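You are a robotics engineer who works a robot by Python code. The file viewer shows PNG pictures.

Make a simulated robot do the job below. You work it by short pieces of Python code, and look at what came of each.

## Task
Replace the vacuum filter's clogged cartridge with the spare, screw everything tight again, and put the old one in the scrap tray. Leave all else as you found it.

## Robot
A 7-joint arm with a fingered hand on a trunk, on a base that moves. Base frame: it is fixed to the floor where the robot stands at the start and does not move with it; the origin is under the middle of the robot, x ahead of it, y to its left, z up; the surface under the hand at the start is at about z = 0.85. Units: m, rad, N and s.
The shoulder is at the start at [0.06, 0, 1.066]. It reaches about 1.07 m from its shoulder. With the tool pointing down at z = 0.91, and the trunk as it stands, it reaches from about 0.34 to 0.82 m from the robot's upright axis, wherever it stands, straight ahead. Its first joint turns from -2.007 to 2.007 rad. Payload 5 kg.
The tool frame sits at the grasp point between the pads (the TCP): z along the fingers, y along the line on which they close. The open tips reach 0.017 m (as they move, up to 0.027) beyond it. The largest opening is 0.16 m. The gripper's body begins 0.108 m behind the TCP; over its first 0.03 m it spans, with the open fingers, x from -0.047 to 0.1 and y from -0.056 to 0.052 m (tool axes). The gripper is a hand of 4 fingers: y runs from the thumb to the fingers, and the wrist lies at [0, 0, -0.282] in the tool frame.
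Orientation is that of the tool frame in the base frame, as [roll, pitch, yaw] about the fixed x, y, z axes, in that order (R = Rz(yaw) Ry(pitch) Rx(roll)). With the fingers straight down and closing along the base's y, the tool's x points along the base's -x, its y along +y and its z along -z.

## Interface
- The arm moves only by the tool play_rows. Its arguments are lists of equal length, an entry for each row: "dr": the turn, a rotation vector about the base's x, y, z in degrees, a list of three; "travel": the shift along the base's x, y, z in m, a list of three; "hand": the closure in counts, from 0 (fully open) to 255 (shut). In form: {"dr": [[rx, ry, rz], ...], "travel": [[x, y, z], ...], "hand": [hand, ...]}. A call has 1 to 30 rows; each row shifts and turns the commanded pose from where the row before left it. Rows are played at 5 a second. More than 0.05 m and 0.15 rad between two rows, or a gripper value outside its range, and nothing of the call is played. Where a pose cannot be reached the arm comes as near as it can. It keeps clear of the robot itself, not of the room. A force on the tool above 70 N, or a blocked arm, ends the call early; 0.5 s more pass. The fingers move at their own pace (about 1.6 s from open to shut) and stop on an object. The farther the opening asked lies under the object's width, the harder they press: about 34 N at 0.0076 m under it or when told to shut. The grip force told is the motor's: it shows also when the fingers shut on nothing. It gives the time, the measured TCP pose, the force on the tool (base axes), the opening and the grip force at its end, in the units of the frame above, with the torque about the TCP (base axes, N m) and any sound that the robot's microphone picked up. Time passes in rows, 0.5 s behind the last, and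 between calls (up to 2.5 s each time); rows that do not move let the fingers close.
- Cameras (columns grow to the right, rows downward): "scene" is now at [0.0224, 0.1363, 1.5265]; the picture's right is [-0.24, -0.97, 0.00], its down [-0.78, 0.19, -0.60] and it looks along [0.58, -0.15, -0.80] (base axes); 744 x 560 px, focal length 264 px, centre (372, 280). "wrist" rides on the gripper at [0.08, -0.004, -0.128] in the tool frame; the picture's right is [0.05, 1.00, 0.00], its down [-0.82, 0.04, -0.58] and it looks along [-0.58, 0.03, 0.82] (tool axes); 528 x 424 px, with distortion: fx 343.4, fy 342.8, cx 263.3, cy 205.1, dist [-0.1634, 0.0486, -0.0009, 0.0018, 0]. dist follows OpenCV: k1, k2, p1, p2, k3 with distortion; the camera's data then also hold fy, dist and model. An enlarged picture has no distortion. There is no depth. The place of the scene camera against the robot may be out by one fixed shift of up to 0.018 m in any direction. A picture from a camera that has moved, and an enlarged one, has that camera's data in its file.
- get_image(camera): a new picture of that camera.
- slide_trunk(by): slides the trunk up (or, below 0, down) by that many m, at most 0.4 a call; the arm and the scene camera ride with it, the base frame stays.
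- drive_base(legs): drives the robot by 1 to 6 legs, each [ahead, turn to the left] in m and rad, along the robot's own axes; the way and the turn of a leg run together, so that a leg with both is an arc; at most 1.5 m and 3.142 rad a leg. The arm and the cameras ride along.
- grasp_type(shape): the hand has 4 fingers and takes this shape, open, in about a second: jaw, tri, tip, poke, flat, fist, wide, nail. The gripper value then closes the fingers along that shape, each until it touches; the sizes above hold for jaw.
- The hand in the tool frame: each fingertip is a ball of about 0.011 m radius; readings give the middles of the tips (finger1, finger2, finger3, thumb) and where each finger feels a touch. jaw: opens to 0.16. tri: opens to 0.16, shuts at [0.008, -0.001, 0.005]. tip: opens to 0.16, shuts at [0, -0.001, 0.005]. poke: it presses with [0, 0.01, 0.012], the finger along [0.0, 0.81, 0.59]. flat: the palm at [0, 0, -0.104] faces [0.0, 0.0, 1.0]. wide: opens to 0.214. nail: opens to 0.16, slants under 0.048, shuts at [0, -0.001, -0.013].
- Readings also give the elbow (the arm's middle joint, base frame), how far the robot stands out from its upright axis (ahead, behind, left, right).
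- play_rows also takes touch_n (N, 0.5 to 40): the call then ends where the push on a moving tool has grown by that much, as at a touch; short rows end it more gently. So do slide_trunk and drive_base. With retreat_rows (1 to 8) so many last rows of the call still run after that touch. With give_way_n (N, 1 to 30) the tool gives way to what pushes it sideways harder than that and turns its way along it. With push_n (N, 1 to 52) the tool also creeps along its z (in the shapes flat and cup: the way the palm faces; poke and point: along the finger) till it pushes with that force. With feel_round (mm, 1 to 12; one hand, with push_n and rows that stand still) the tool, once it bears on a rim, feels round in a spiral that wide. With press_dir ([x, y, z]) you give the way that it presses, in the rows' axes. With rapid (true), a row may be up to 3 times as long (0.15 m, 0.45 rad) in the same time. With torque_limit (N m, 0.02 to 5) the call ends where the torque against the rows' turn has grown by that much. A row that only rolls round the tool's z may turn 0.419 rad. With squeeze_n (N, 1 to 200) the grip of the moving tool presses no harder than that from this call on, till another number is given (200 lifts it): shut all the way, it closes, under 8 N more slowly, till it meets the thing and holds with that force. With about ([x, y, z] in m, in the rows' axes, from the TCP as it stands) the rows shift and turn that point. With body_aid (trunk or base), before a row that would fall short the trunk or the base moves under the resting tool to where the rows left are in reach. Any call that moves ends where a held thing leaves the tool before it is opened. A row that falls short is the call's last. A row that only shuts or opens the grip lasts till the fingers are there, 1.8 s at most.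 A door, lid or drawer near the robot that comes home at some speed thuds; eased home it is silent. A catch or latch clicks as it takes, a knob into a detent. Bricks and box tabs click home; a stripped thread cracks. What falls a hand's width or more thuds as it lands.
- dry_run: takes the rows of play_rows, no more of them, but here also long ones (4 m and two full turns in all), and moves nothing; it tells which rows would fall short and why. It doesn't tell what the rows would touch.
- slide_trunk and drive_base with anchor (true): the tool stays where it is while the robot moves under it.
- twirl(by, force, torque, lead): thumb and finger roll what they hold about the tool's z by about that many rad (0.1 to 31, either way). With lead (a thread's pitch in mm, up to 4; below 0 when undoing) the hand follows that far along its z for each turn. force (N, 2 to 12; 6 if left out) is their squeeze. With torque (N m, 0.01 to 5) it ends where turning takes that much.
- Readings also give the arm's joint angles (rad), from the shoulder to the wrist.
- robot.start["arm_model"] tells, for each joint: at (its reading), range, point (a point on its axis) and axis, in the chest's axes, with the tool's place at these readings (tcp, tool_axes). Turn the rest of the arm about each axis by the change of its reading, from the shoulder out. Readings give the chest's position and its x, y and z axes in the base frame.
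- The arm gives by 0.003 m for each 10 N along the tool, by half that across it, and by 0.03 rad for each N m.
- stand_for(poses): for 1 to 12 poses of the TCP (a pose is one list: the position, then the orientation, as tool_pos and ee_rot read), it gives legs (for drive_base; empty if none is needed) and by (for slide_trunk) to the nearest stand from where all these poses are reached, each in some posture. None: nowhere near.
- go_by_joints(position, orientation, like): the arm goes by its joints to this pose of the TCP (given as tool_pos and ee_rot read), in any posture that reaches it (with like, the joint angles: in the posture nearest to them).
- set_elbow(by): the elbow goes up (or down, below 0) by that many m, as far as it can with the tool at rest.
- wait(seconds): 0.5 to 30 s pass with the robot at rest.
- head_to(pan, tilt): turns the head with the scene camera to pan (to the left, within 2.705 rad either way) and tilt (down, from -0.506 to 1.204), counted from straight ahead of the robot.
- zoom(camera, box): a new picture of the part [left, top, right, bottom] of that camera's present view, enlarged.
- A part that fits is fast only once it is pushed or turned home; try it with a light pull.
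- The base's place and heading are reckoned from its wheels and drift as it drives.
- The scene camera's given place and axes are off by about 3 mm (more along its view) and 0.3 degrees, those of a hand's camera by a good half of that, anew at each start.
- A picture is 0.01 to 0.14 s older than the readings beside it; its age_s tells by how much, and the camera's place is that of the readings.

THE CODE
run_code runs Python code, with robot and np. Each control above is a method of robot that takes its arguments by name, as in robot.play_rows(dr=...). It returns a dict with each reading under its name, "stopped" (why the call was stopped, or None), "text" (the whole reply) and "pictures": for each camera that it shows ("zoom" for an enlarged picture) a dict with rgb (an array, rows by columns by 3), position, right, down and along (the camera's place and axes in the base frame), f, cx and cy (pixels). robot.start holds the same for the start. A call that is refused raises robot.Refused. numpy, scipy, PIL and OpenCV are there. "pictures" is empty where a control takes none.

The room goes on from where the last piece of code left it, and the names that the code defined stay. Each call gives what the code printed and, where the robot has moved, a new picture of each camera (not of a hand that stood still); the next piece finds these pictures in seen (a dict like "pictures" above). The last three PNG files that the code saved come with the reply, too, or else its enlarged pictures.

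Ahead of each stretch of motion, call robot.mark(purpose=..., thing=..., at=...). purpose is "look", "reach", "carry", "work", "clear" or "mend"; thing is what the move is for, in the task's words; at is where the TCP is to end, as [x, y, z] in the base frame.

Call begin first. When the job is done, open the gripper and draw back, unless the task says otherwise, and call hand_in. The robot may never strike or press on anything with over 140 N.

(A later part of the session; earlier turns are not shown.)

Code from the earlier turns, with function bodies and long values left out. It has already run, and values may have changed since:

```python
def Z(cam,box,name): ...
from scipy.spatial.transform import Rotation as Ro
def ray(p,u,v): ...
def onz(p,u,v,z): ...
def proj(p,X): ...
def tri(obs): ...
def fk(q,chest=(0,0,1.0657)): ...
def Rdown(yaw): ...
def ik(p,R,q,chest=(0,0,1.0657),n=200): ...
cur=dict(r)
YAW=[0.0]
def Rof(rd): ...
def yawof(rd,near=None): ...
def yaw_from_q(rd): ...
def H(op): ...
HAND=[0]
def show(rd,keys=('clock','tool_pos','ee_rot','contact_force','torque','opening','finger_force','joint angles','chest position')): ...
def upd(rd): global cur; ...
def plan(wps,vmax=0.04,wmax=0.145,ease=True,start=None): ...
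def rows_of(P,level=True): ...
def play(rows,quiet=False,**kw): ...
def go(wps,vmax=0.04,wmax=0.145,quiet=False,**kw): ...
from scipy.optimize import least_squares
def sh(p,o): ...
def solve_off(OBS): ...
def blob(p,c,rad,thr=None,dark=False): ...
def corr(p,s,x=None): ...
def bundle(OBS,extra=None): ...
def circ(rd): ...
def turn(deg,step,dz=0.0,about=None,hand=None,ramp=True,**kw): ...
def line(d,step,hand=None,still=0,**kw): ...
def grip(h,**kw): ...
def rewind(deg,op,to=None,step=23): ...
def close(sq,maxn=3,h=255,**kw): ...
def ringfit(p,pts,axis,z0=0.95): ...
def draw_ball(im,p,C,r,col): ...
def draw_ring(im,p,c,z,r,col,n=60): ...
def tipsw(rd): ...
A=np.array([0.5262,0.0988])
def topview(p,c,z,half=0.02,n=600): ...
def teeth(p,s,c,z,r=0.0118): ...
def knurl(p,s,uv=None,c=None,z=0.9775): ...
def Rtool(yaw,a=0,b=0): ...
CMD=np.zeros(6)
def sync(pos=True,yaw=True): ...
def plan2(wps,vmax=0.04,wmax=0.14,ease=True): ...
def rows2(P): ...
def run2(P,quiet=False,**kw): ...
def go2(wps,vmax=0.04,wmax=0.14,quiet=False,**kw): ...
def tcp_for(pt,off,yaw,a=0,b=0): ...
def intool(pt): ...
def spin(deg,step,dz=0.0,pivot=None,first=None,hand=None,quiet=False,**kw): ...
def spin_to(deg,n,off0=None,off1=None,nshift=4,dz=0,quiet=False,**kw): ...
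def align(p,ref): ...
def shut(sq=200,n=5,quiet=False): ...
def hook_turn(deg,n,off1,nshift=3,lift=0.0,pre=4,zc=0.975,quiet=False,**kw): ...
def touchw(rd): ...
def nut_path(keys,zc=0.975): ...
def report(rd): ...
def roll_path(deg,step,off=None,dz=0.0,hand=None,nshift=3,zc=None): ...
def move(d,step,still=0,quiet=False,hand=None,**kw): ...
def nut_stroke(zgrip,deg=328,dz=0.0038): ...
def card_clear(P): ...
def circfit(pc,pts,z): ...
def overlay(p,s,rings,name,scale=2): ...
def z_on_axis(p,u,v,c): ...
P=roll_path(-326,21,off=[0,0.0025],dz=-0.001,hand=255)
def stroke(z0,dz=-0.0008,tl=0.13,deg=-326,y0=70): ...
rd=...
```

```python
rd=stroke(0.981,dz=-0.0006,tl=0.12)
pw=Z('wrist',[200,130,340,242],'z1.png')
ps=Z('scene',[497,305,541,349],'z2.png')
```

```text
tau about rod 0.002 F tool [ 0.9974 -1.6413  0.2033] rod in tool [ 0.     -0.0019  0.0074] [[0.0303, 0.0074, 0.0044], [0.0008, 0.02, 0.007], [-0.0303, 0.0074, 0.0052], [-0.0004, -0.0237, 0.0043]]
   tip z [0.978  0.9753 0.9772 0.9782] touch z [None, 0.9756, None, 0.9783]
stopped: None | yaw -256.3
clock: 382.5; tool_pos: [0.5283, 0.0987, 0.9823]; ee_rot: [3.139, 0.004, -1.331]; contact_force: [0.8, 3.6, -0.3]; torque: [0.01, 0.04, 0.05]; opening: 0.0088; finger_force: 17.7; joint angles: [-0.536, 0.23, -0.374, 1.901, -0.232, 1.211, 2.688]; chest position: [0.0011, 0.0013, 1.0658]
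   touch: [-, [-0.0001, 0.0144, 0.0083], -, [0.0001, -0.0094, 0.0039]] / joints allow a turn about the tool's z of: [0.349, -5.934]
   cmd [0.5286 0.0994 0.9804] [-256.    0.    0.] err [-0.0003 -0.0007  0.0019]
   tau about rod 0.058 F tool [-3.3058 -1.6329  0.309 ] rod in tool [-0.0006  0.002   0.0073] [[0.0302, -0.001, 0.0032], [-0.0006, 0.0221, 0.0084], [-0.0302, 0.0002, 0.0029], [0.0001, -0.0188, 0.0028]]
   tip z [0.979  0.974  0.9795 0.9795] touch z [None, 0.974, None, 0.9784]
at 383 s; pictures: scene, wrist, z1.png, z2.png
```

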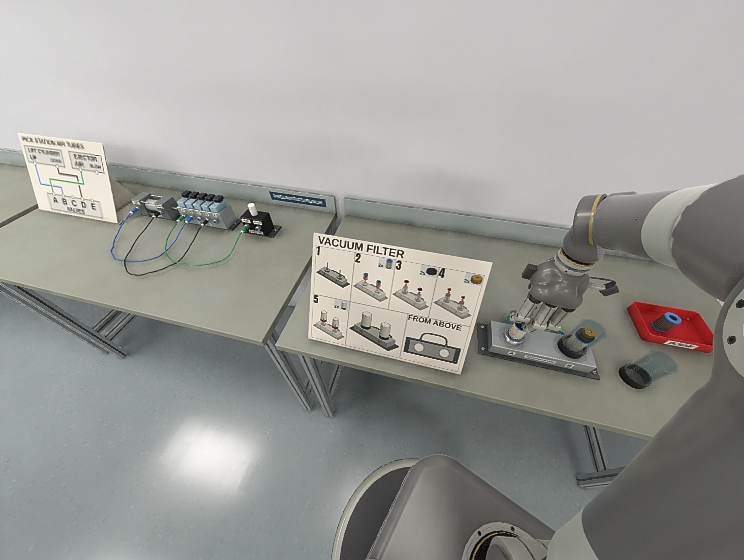

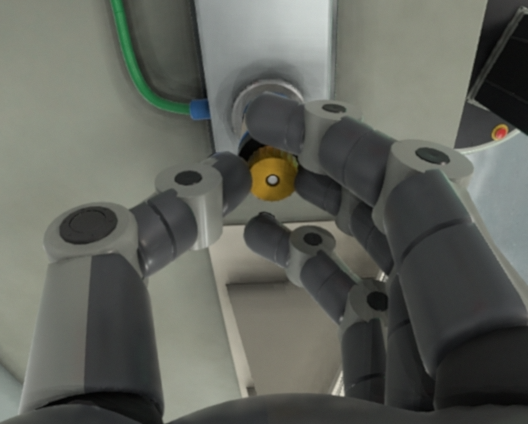

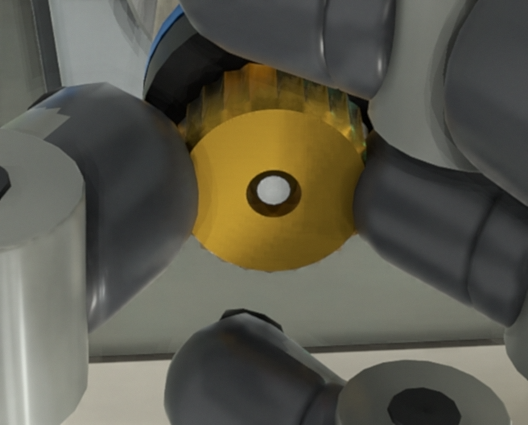

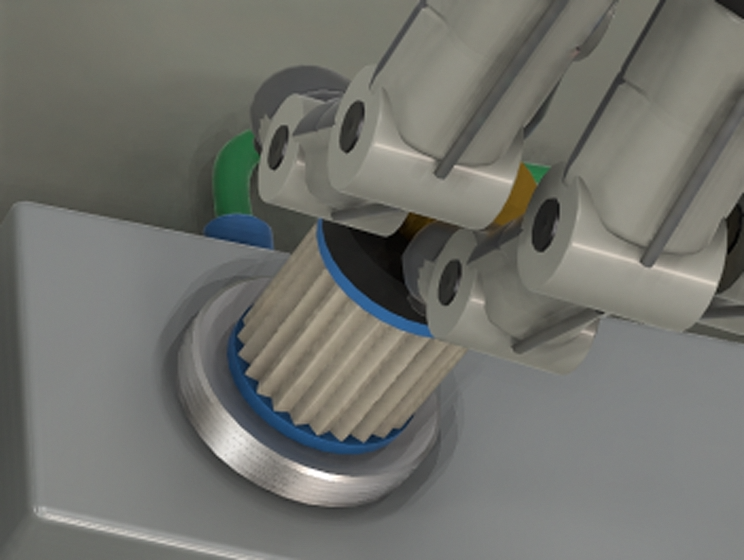

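```python
grip(H(0.038),quiet=True)
P1=roll_path(28-np.degrees(CMD[3]),22.5,off=[0.003,-0.001],dz=0.981-CMD[2],hand=H(0.038),nshift=8)
sv=CMD.copy();CMD[:]=P1[-1,:6]
P2=nut_path([(3,17,-7,-2,0.0105,-0.001,0.981)])
CMD[:]=sv
rd=run2(np.vstack([P1,P2[1:]]));report(rd)
pw=Z('wrist',[200,110,340,222],'z1.png')
ps=Z('scene',[497,305,541,349],'z2.png')
```

```text
stopped: None | yaw 44.7
clock: 387.9; tool_pos: [0.5322, 0.1064, 0.9824]; ee_rot: [3.015, 0.034, -2.363]; contact_force: [-0.9, -0.1, 0.8]; torque: [-0.04, 0.01, 0.01]; opening: 0.0391; finger_force: 0.1; joint angles: [0.087, 0.271, 0.274, 1.848, -0.293, 1.267, -2.553]; chest position: [0.0011, 0.0012, 1.0658]
   joints allow a turn about the tool's z of: [6.283, -0.524]
   cmd [0.5333 0.1062 0.981 ] [45. -7. -2.] err [-0.0011  0.0002  0.0014]
   tau about rod 0.016 F tool [ 0.6833  0.6604 -0.7463] rod in tool [ 0.0099 -0.0021  0.0069] [[0.0306, 0.0295, 0.0059], [-0.0008, 0.0309, 0.0058], [-0.0297, 0.0299, 0.0062], [-0.0002, -0.0317, 0.0043]]
   tip z [0.9792 0.9806 0.981  0.9741] touch z []
at 388 s; pictures: scene, wrist, z1.png, z2.png
```

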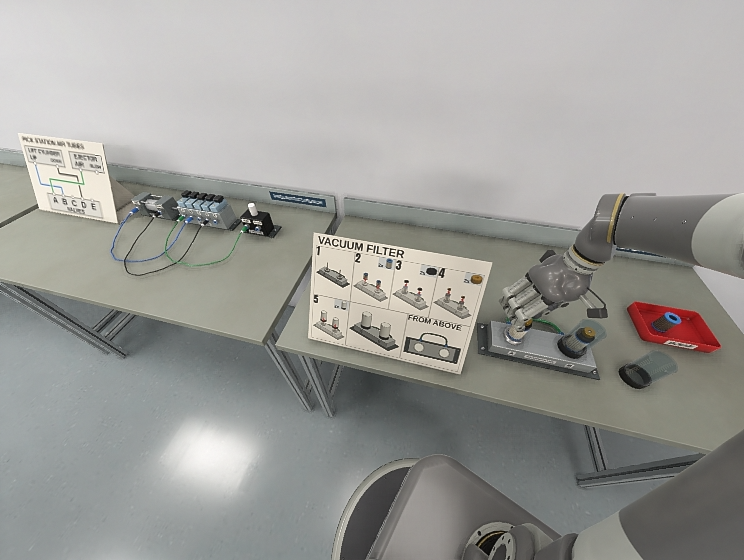

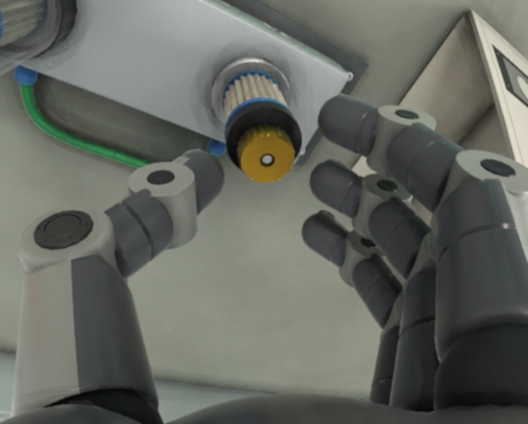

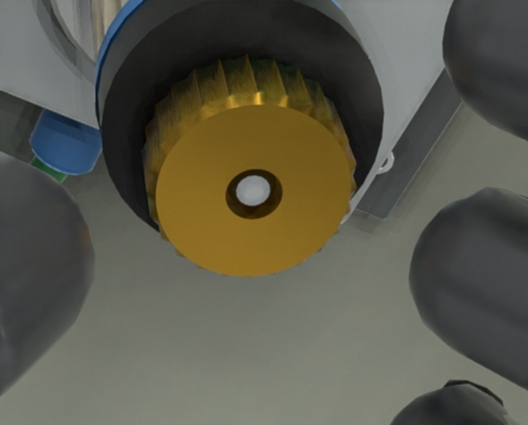

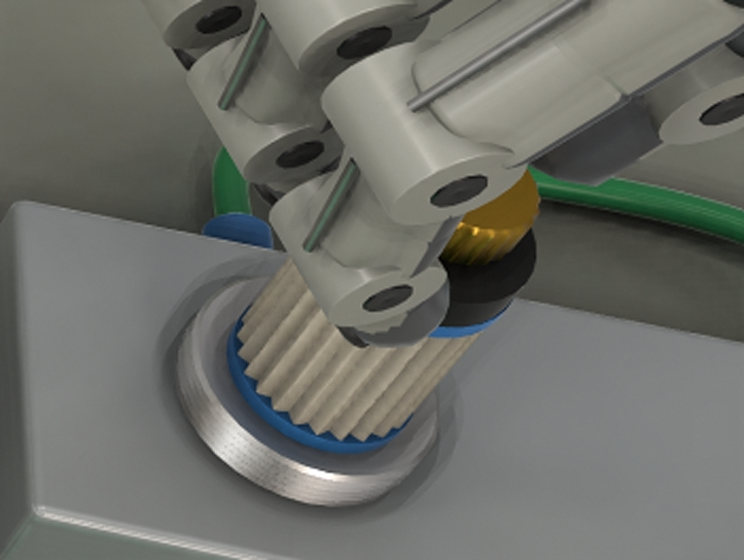

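```python
rd=move([0,0,-0.002],0.002,hand=H(0.034),quiet=True)
rd=shut(200,n=4);report(rd)
pw=Z('wrist',[200,110,340,222],'z1.png')
ps=Z('scene',[497,305,541,349],'z2.png')
```

```text
stopped: None | yaw 44.7
clock: 390.5; tool_pos: [0.5332, 0.1047, 0.9793]; ee_rot: [3.017, 0.034, -2.363]; contact_force: [2.2, -2.2, -0.5]; torque: [0.0, 0.13, -0.03]; opening: 0.0111; finger_force: 30.5; joint angles: [0.089, 0.272, 0.274, 1.852, -0.293, 1.26, -2.552]; chest position: [0.0014, 0.0009, 1.0657]
   mean force: [0.34, -0.31, -0.01] / touch: [[0.0227, 0.0083, 0.0172], [0.0036, 0.0107, 0.0048], -, [0.0039, -0.0097, 0.0043]] / joints allow a turn about the tool's z of: [6.283, -0.524]
[[0.0303, 0.0108, 0.0069], [-0.0001, 0.0185, 0.0061], [-0.0307, -0.0002, 0.0016], [0.0002, -0.0189, 0.0025]]
   tau about rod -0.058 F tool [-0.0042 -3.1493  0.1099] rod in tool [0.0093 0.0002 0.004 ] [[0.0303, 0.0108, 0.0069], [-0.0001, 0.0185, 0.0061], [-0.0307, -0.0002, 0.0016], [0.0002, -0.0189, 0.0025]]
   tip z [0.9728 0.9756 0.9787 0.9745] touch z [0.9625, 0.9757, None, 0.9737]
at 391 s; pictures: scene, wrist, z1.png, z2.png
```

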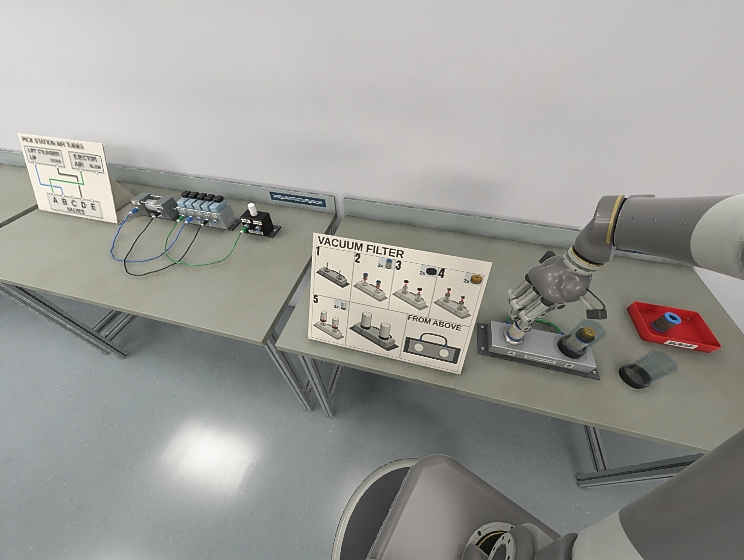

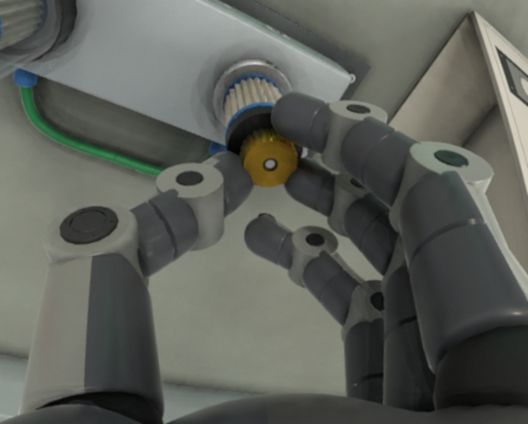

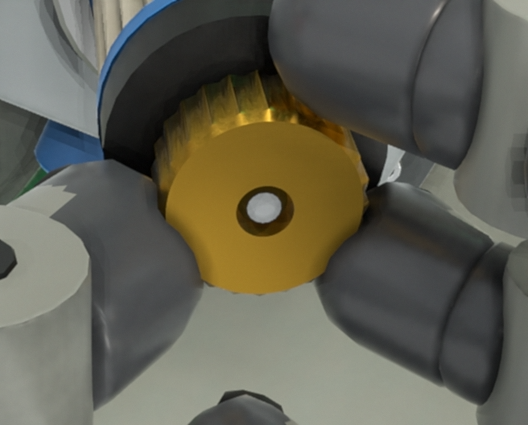

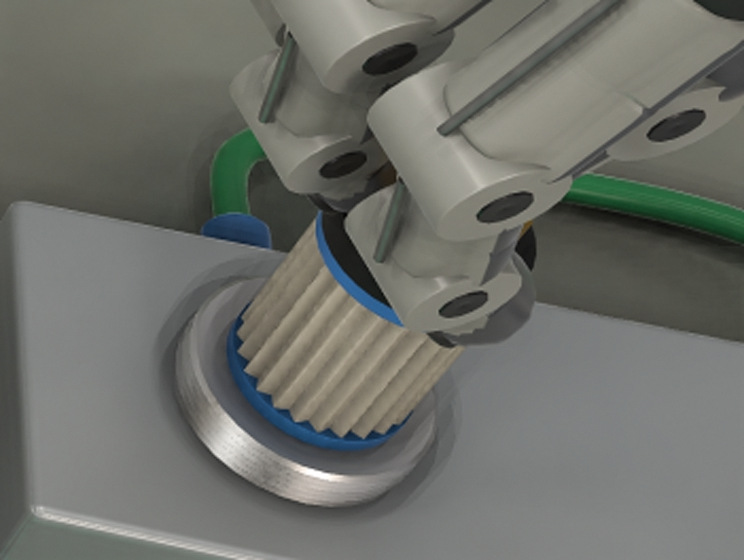

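```python
rd=run2(nut_path([(3,0,-7,0.5,0.020,-0.001,0.9805),(1,0,-7,0.5,0.020,-0.001,0.9805)]));report(rd)
pw=Z('wrist',[200,110,340,222],'z1.png')
ps=Z('scene',[497,305,541,349],'z2.png')
```

```text
stopped: None | yaw 44.7
clock: 391.5; tool_pos: [0.5339, 0.1048, 0.9792]; ee_rot: [3.008, -0.026, -2.36]; contact_force: [-10.5, -15.9, -6.1]; torque: [-0.05, 0.34, 0.17]; opening: 0.0081; finger_force: 34.4; joint angles: [0.059, 0.316, 0.271, 1.796, -0.363, 1.34, -2.531]; chest position: [-0.0005, -0.0013, 1.0656]
   touch: [[0.0239, 0.0083, 0.0195], [0.0053, 0.0129, 0.01], -, [0.0036, -0.0089, 0.0037]] / joints allow a turn about the tool's z of: [6.283, -0.524]
   cmd [0.54   0.1134 0.9805] [45.  -7.   0.5] err [-0.0061 -0.0086 -0.0013]
   tau about rod 0.111 F tool [18.4881 -4.7315  6.0062] rod in tool [0.0096 0.0006 0.0046] [[0.0297, 0.0113, 0.0067], [-0.0001, 0.0185, 0.0061], [-0.0299, -0.0046, -0.0009], [0.0006, -0.0164, 0.0032]]
   tip z [0.9748 0.9756 0.9787 0.9739] touch z [0.9616, 0.9711, None, 0.9744]
at 392 s; pictures: scene, wrist, z1.png, z2.png
```

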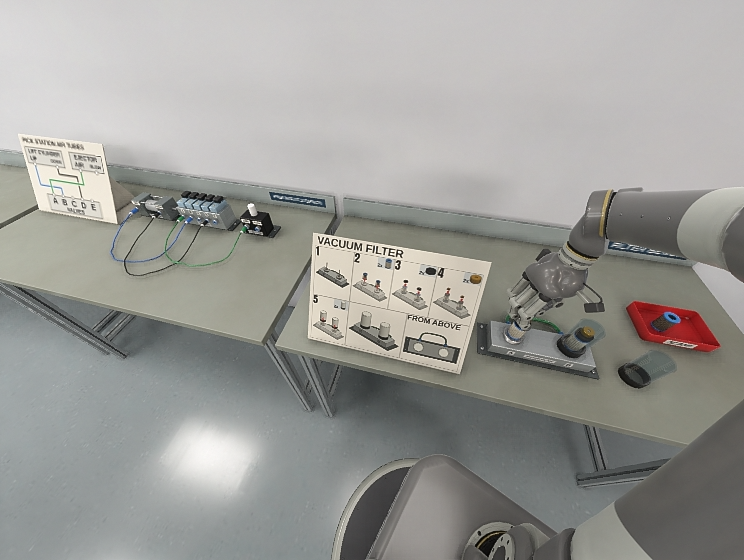

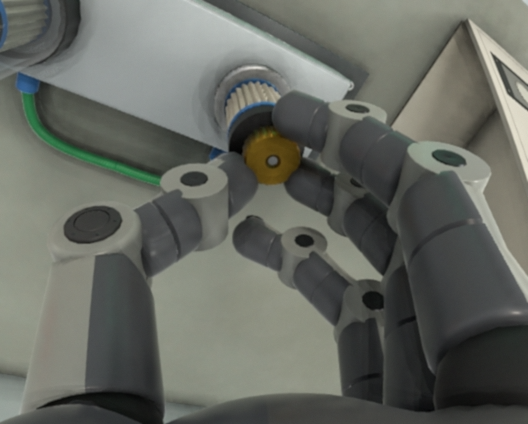

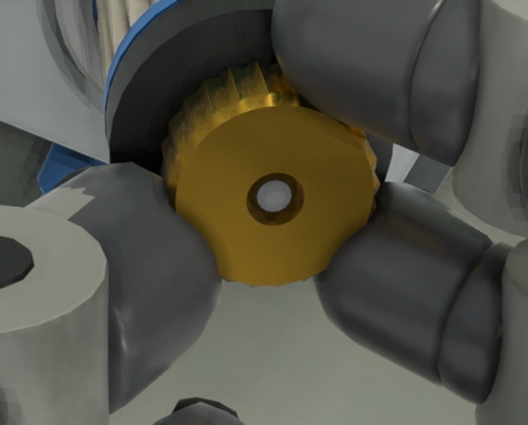

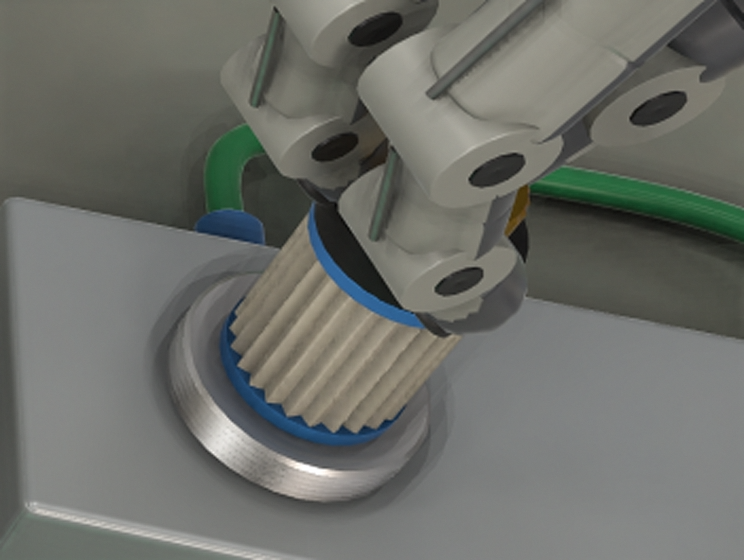

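```python
rd=run2(nut_path([(1,-3,-7,1,0.019,-0.001,0.982),(14,-66,-6,2,0.018,-0.001,0.9825)]),torque_limit=0.14);report(rd)
pw=Z('wrist',[200,110,340,222],'z1.png')
ps=Z('scene',[497,305,541,349],'z2.png')
```

```text
stopped: stopped in row 4: the torque grew by the amount asked; the commanded pose is now the measured one | yaw 31.1
clock: 393.1; tool_pos: [0.5357, 0.1025, 0.9788]; ee_rot: [3.012, -0.048, -2.596]; contact_force: [1.1, -3.8, 0.5]; torque: [0.08, 0.22, -0.04]; opening: 0.0077; finger_force: 34.3; joint angles: [0.044, 0.312, 0.236, 1.798, -0.339, 1.332, -2.321]; chest position: [0.0006, -0.0011, 1.0654]
   touch: [[0.0244, 0.0088, 0.0174], [0.0058, 0.0141, 0.0123], -, [0.0054, -0.0092, 0.0054]] / joints allow a turn about the tool's z of: [6.283, -0.698] / stopped in row 4: the torque grew by the amount asked; the commanded pose is now the measured one
   cmd [0.5422 0.1089 0.9821] [31.0685 -6.8265  1.1735] err [-0.0065 -0.0064 -0.0033]
   tau about rod -0.08 F tool [ 1.0544 -3.729  -0.9397] rod in tool [0.0098 0.0012 0.0045] [[0.0297, 0.0113, 0.0067], [0.0009, 0.0172, 0.0064], [-0.0299, -0.0046, -0.0009], [0.0003, -0.0153, 0.0023]]
   tip z [0.975  0.9747 0.9777 0.9746] touch z [0.9639, 0.9687, None, 0.9725]
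at 393 s; pictures: scene, wrist, z1.png, z2.png
```

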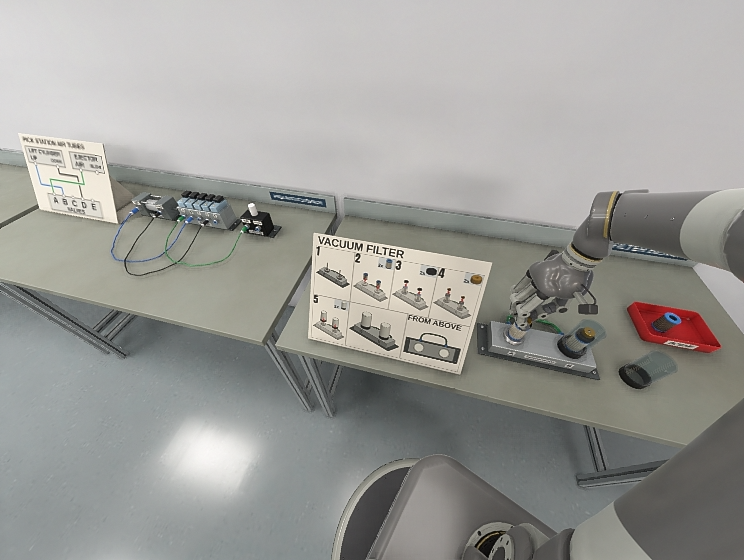

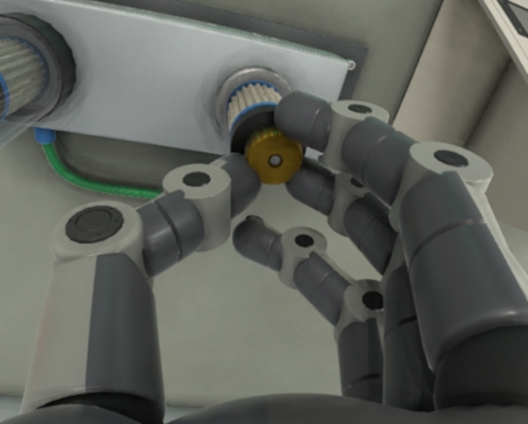

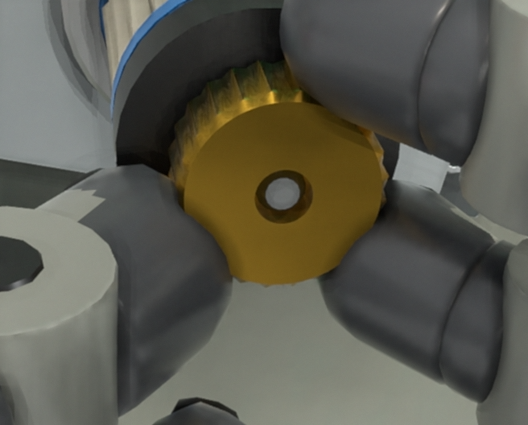

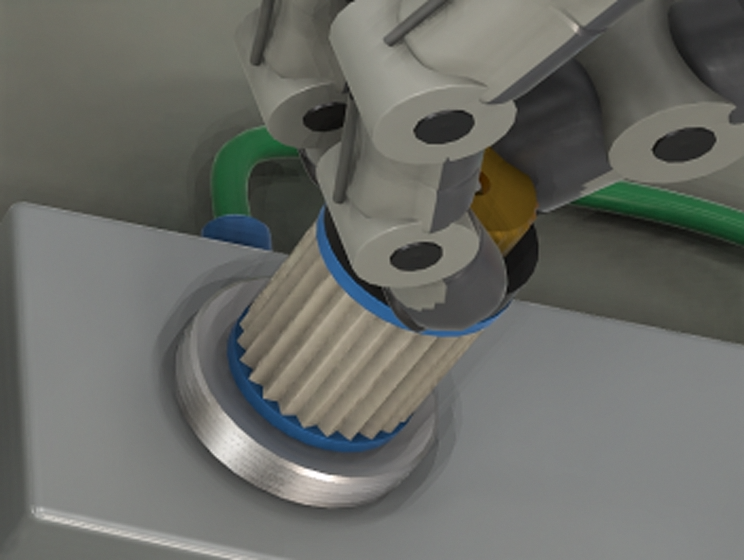

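```python
def sync():
    R=Rof(cur);y0=YAW[0]
    s=least_squares(lambda v:Ro.from_matrix(Rtool(*v).T@R).as_rotvec(),[y0,0,0]).x
    CMD[:3]=cur['tool_pos'];CMD[3:]=s
sync();print(CMD[:3],np.degrees(CMD[3:]))
grip(H(0.032),quiet=True)
HAND[0]=H(0.032)
rd=run2(nut_path([(3,9,-5,3,0.0115,-0.001,0.981)]));report(rd)
pw=Z('wrist',[200,110,340,222],'z1.png')
ps=Z('scene',[497,305,541,349],'z2.png')
```

```text
[0.5357 0.1025 0.9788] [30.9019 -7.4165  2.7734]
stopped: None | yaw 39.9
clock: 395.4; tool_pos: [0.5358, 0.1073, 0.9797]; ee_rot: [3.056, -0.039, -2.444]; contact_force: [0.4, -0.5, 0.5]; torque: [-0.01, -0.05, -0.01]; opening: 0.0318; finger_force: 0.1; joint angles: [0.028, 0.3, 0.258, 1.806, -0.391, 1.319, -2.405]; chest position: [0.0005, -0.0006, 1.0653]
   joints allow a turn about the tool's z of: [6.283, -0.698]
   cmd [0.5348 0.1068 0.981 ] [39.9019 -5.      3.    ] err [ 0.001   0.0005 -0.0013]
   tau about rod -0.018 F tool [ 0.0341 -0.5951 -0.5519] rod in tool [ 0.0126 -0.0008  0.0051] [[0.0299, 0.0273, 0.006], [0.0002, 0.0275, 0.0069], [-0.03, 0.0257, 0.0059], [-0.0012, -0.029, 0.0041]]
   tip z [0.9772 0.9752 0.9749 0.9731] touch z []
at 395 s; pictures: scene, wrist, z1.png, z2.png
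```

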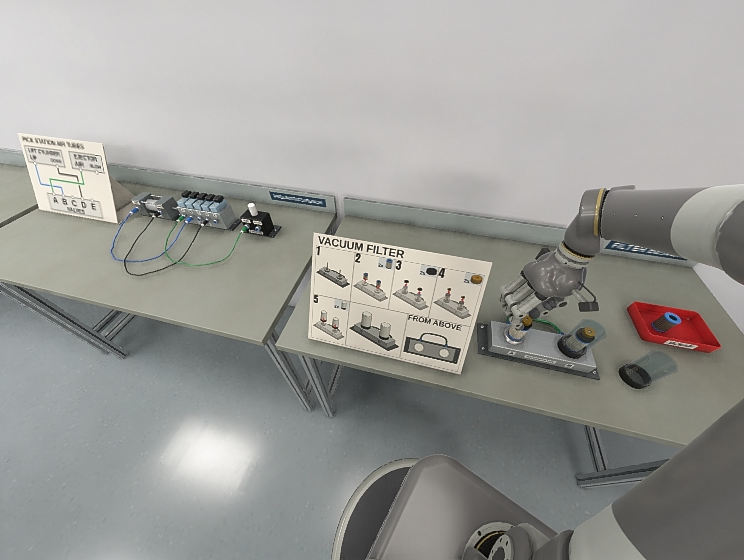

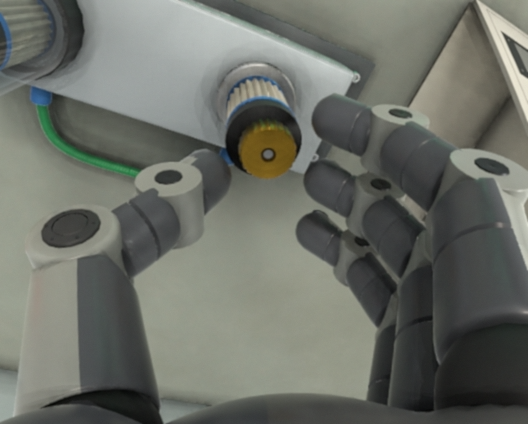

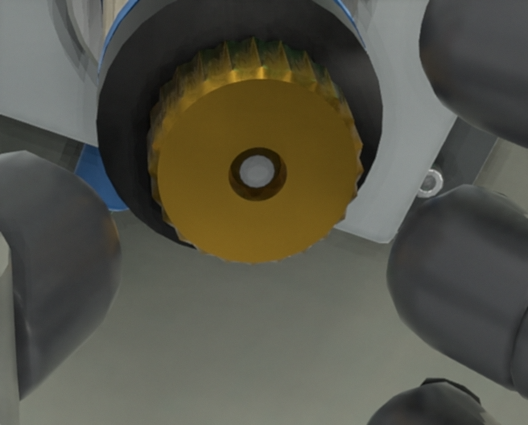

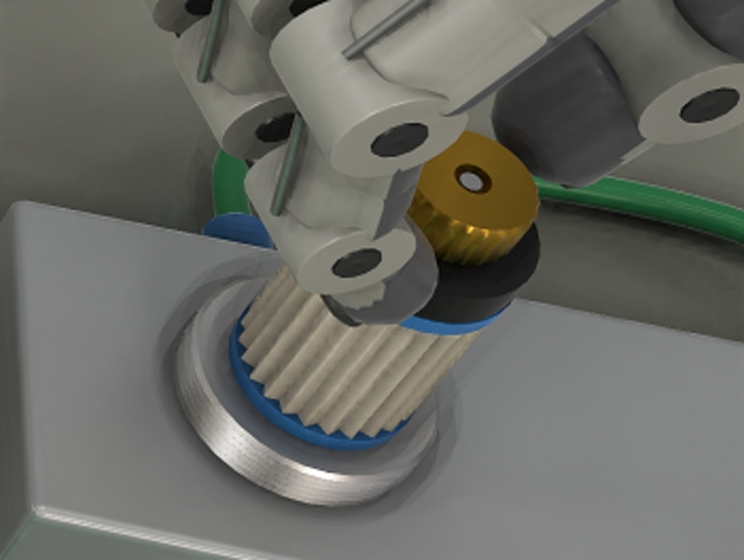

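```python
rd=move([-0.001,-0.0008,0.0015],0.003,quiet=True)
rd=shut(200,n=4);report(rd)
pw=Z('wrist',[200,110,340,222],'z1.png')
ps=Z('scene',[497,305,541,349],'z2.png')
```

```text
stopped: None | yaw 39.8
clock: 397.8; tool_pos: [0.5367, 0.1059, 0.9807]; ee_rot: [3.055, -0.04, -2.446]; contact_force: [2.8, -0.8, 0.5]; torque: [0.05, 0.01, -0.01]; opening: 0.0076; finger_force: 34.1; joint angles: [0.031, 0.298, 0.257, 1.805, -0.389, 1.323, -2.409]; chest position: [0.001, -0.0006, 1.0652]
   mean force: [0.61, -0.53, 0.17] / touch: [[0.0235, 0.0064, 0.0045], [0.005, 0.0103, 0.006], -, [0.0042, -0.0081, 0.0037]] / joints allow a turn about the tool's z of: [6.283, -0.698]
[[0.0303, 0.0094, 0.0069], [0.0004, 0.0148, 0.0062], [-0.0294, -0.0028, 0.0002], [-0.0002, -0.0165, 0.0024]]
   tau about rod -0.038 F tool [-1.6155 -2.3506 -0.7712] rod in tool [0.0124 0.0007 0.0063] [[0.0303, 0.0094, 0.0069], [0.0004, 0.0148, 0.0062], [-0.0294, -0.0028, 0.0002], [-0.0002, -0.0165, 0.0024]]
   tip z [0.9759 0.9758 0.9791 0.9769] touch z [0.9777, 0.9758, None, 0.9765]
at 398 s; pictures: scene, wrist, z1.png, z2.png
```

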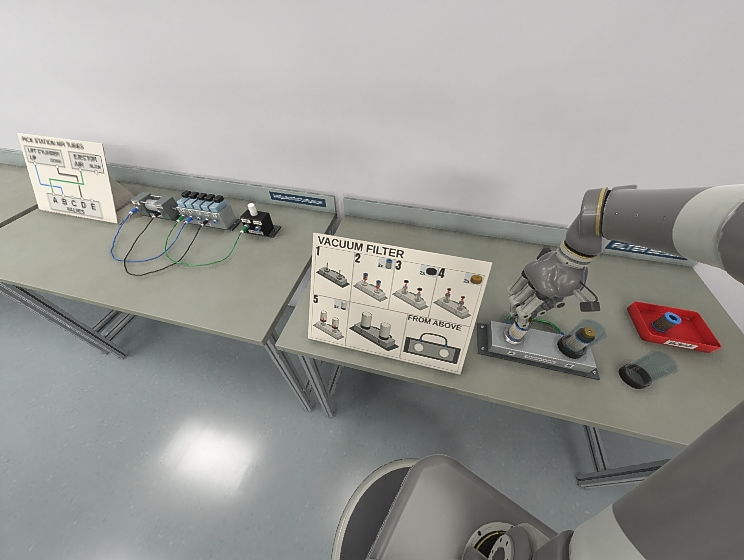

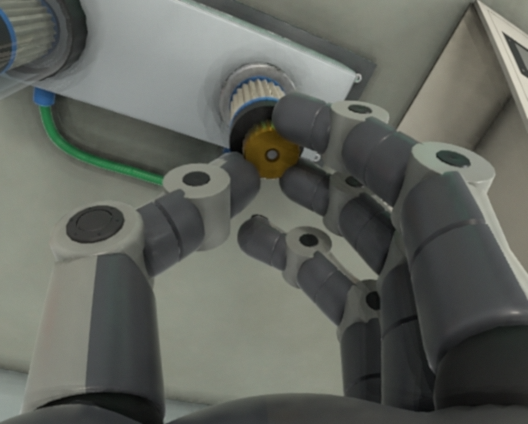

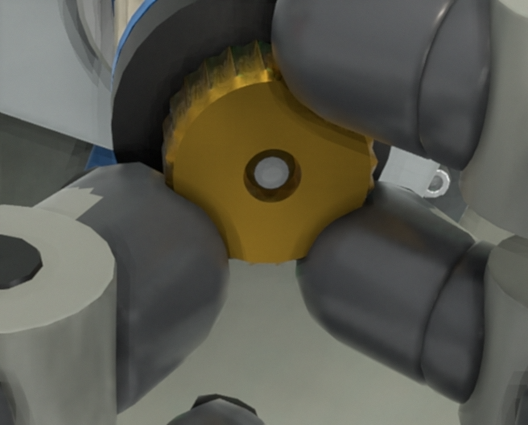

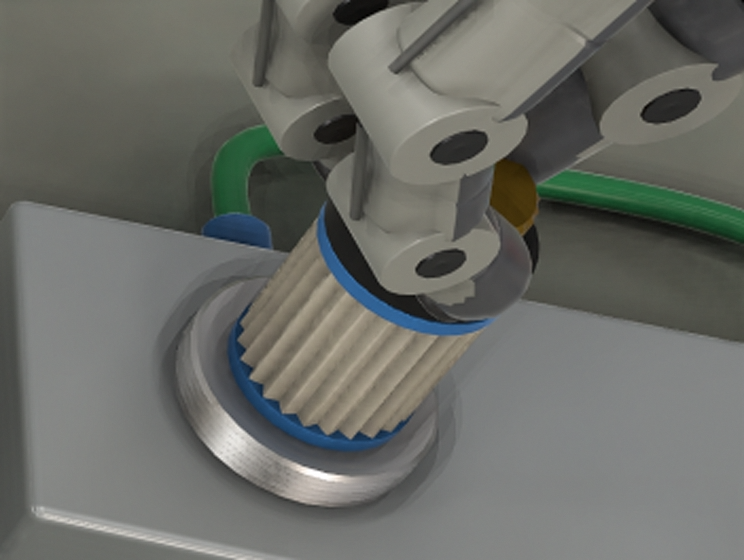

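```python
rd=run2(nut_path([(3,0,-5,1.5,0.025,-0.0005,0.9815),(4,-12,-5,1.5,0.026,-0.0005,0.9815),(1,-12,-5,1.5,0.026,-0.0005,0.9815)]));report(rd)
pw=Z('wrist',[200,110,340,222],'z1.png')
ps=Z('scene',[497,305,541,349],'z2.png')
```

```text
stopped: stopped in row 7: the held thing left the tool; the commanded pose is now the measured one | yaw 33.8
clock: 399.5; tool_pos: [0.5387, 0.1212, 0.9793]; ee_rot: [3.048, -0.032, -2.55]; contact_force: [-10.6, 4.5, 1.0]; torque: [0.0, 0.02, -0.23]; opening: 0.0005; finger_force: 34.9; joint angles: [0.01, 0.312, 0.253, 1.794, -0.365, 1.307, -2.292]; chest position: [-0.0006, 0.0009, 1.066]
   touch: [[0.0269, -0.0002, 0.0036], -, -, -] / joints allow a turn about the tool's z of: [6.283, -0.698] / stopped in row 7: the held thing left the tool; the commanded pose is now the measured one
   cmd [0.5476 0.113  0.9815] [33.8103 -5.      1.5   ] err [-0.0089  0.0082 -0.0022]
   tau about rod 0.064 F tool [6.3178 9.6791 0.1068] rod in tool [ 0.0227 -0.012   0.0039] [[0.0295, 0.0073, 0.0046], [-0.0003, 0.0123, 0.0053], [-0.0301, -0.008, -0.001], [0.0, -0.0029, -0.0007]]
   tip z [0.9763 0.9752 0.9786 0.9797] touch z [0.9766, None, None, None]
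at 399 s; pictures: scene, wrist, z1.png, z2.png
```

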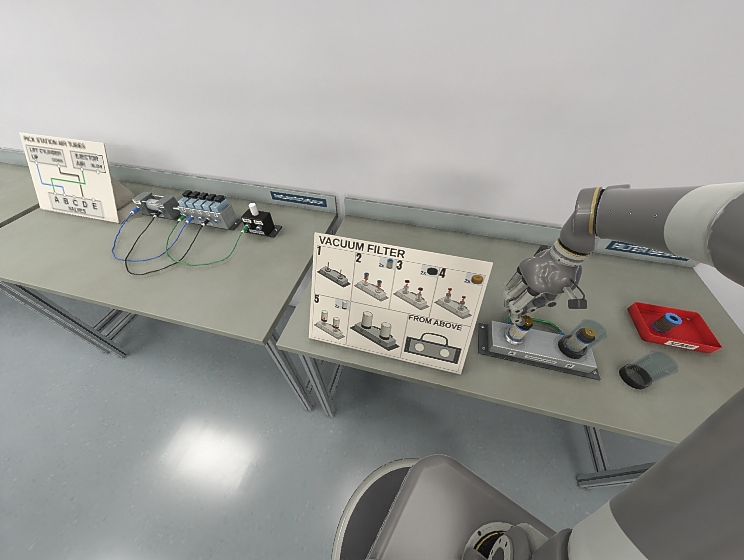

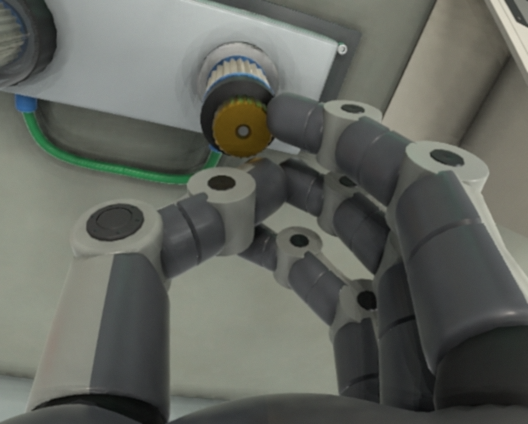

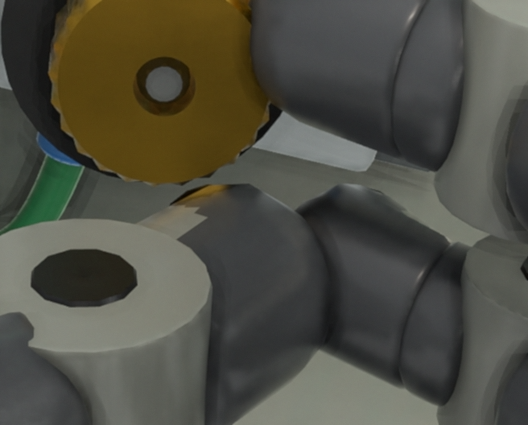

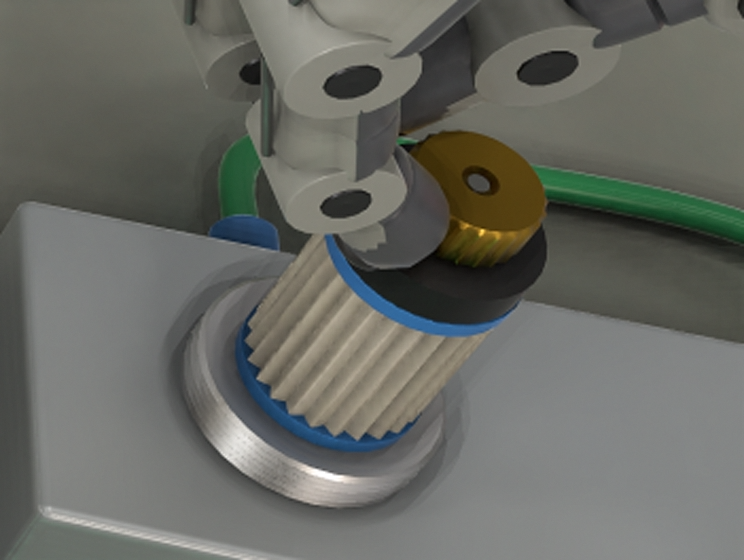

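```python
robot.mark(purpose='mend',thing='brass nut of filter A',at=[0.533,0.105,0.981])
rd=grip(H(0.038),quiet=True);sync();print(CMD[:3],np.degrees(CMD[3:]),intool(np.r_[A,0.975]))
rd=run2(nut_path([(4,46-np.degrees(CMD[3]),-5,3,0.0095,-0.001,0.981)]));report(rd)
pw=Z('wrist',[200,110,340,222],'z1.png')
X=onz(corr(pw,0),0,0,0.9775)
overlay(pw,0,[(A,0.9778,0.0113,(255,0,0)),(A,0.9778,0.0034,(255,0,0))],'z1.png',scale=1.5)
```

```text
[0.5402 0.12   0.9788] [33.4891 -5.3595  1.8991] [ 0.0233 -0.0103  0.0036]
stopped: None | yaw 46.8
clock: 402.2; tool_pos: [0.5368, 0.1058, 0.9819]; ee_rot: [3.053, -0.044, -2.323]; contact_force: [0.1, 0.0, -0.8]; torque: [0.03, -0.01, -0.02]; opening: 0.039; finger_force: 0.1; joint angles: [0.045, 0.307, 0.276, 1.794, -0.415, 1.34, -2.524]; chest position: [0.0011, -0.0003, 1.0657]
   joints allow a turn about the tool's z of: [6.283, -0.524]
   cmd [0.5324 0.1063 0.981 ] [46. -5.  3.] err [ 0.0044 -0.0005  0.0009]
   tau about rod -0.021 F tool [-0.1034 -0.1432  0.7866] rod in tool [0.012  0.0023 0.0077] [[0.0298, 0.0305, 0.007], [0.0004, 0.0302, 0.0063], [-0.0299, 0.0295, 0.0054], [0.0004, -0.0316, 0.004]]
   tip z [0.9789 0.9783 0.9778 0.9751] touch z []
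at 402 s; pictures: scene, wrist, z1.png
```

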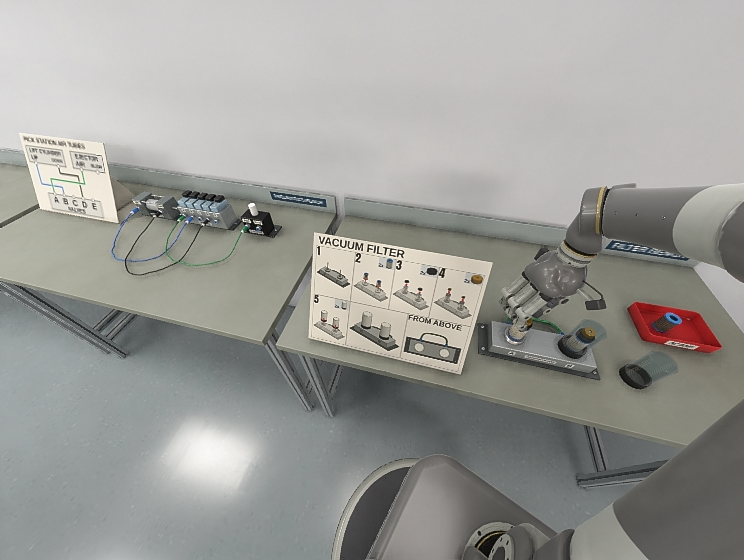

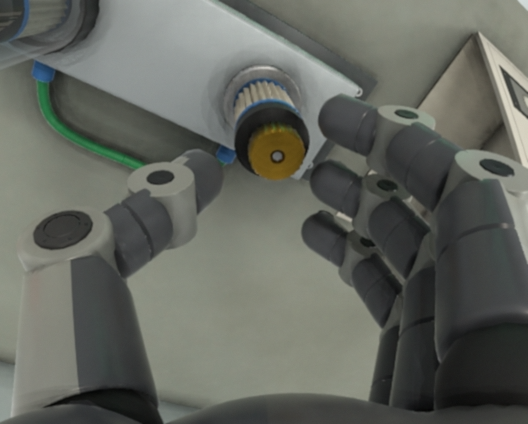

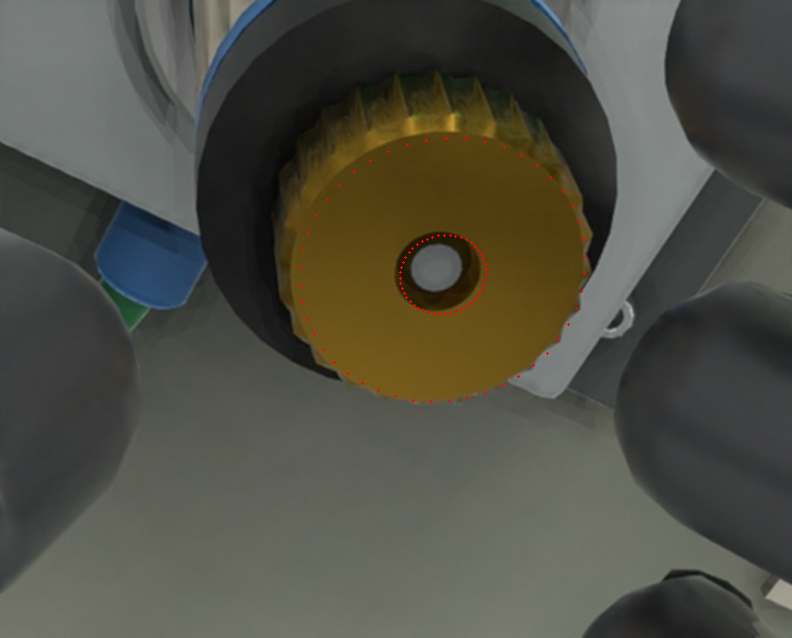

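```python
sync();HAND[0]=H(0.032)
rd=run2(nut_path([(2,0,np.degrees(CMD[4]),np.degrees(CMD[5]),0.0092,-0.001,0.981)]),quiet=True);report(rd)
o=intool(np.r_[A,0.975])
if abs(o[0]-0.0095)<0.0013 and abs(rd['tool_pos'][2]-0.981)<0.0012:
    rd=shut(200,n=4);report(rd)
else: show(rd)
pw=Z('wrist',[200,110,340,222],'z1.png')
ps=Z('scene',[497,305,541,349],'z2.png')
```

```text
tau about rod -0.006 F tool [-0.8949  0.3302  0.7938] rod in tool [0.0076 0.0003 0.005 ] [[0.0301, 0.0231, 0.0065], [-0.0002, 0.0237, 0.0057], [-0.0298, 0.0225, 0.0055], [-0.0002, -0.0238, 0.0021]]
   tip z [0.9764 0.976  0.9748 0.9754] touch z []
stopped: None | yaw 46.7
clock: 403.0; tool_pos: [0.5321, 0.104, 0.9796]; ee_rot: [3.055, -0.043, -2.325]; contact_force: [0.3, 0.9, -0.8]; torque: [-0.02, 0.04, -0.01]; opening: 0.0288; finger_force: 0.1; joint angles: [0.045, 0.297, 0.278, 1.813, -0.408, 1.33, -2.517]; chest position: [0.0012, -0.0003, 1.0657]
   joints allow a turn about the tool's z of: [6.283, -0.524]
at 403 s; pictures: scene, wrist, z1.png, z2.png
```

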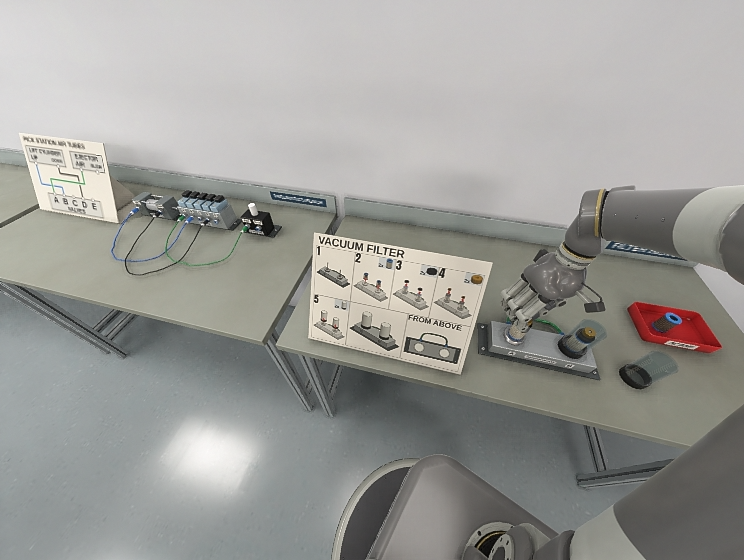

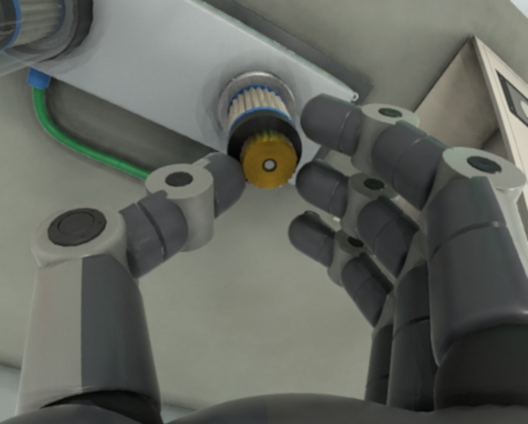

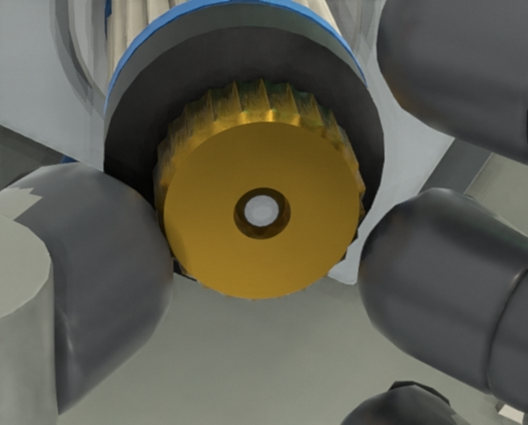

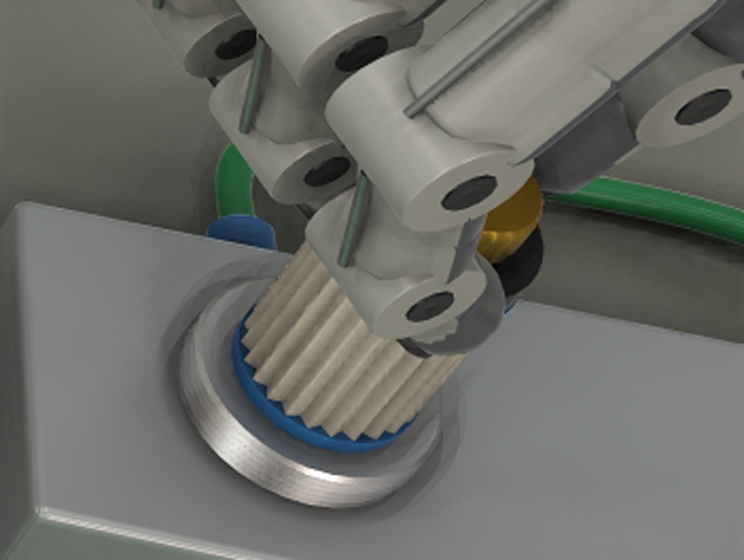

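```python
P=np.array([np.r_[CMD,HAND[0]]]+[np.r_[CMD[:3]+[0.0007,0.0009,0.0012],CMD[3:],h] for h in (HAND[0],HAND[0],255,255,255,255,255)])
rd=run2(P,squeeze_n=200);report(rd)
pw=Z('wrist',[200,110,340,222],'z1.png')
ps=Z('scene',[497,305,541,349],'z2.png')
```

```text
stopped: None | yaw 46.8
clock: 405.5; tool_pos: [0.5334, 0.1038, 0.9801]; ee_rot: [3.055, -0.043, -2.323]; contact_force: [4.4, -2.5, -0.7]; torque: [0.03, -0.03, 0.02]; opening: 0.011; finger_force: 34.0; joint angles: [0.045, 0.302, 0.278, 1.806, -0.41, 1.333, -2.519]; chest position: [0.0016, -0.0004, 1.0656]
   mean force: [0.83, -0.54, 0.15] / touch: [[0.0224, 0.0051, 0.0034], [0.0028, 0.011, 0.0054], -, [0.0041, -0.0085, 0.003]] / joints allow a turn about the tool's z of: [6.283, -0.524]
   cmd [0.5332 0.1069 0.9822] [46.678  -5.0711  2.5309] err [ 0.0002 -0.0031 -0.0021]
   tau about rod -0.02 F tool [-1.2098 -4.9586  0.2206] rod in tool [0.0083 0.0014 0.0056] [[0.0295, 0.0067, 0.0045], [0.0005, 0.0192, 0.0059], [-0.0299, 0.0002, 0.0023], [-0.0002, -0.0184, 0.0031]]
   tip z [0.9775 0.9759 0.9765 0.9754] touch z [0.9781, 0.9758, None, 0.9766]
at 405 s; pictures: scene, wrist, z1.png, z2.png
```

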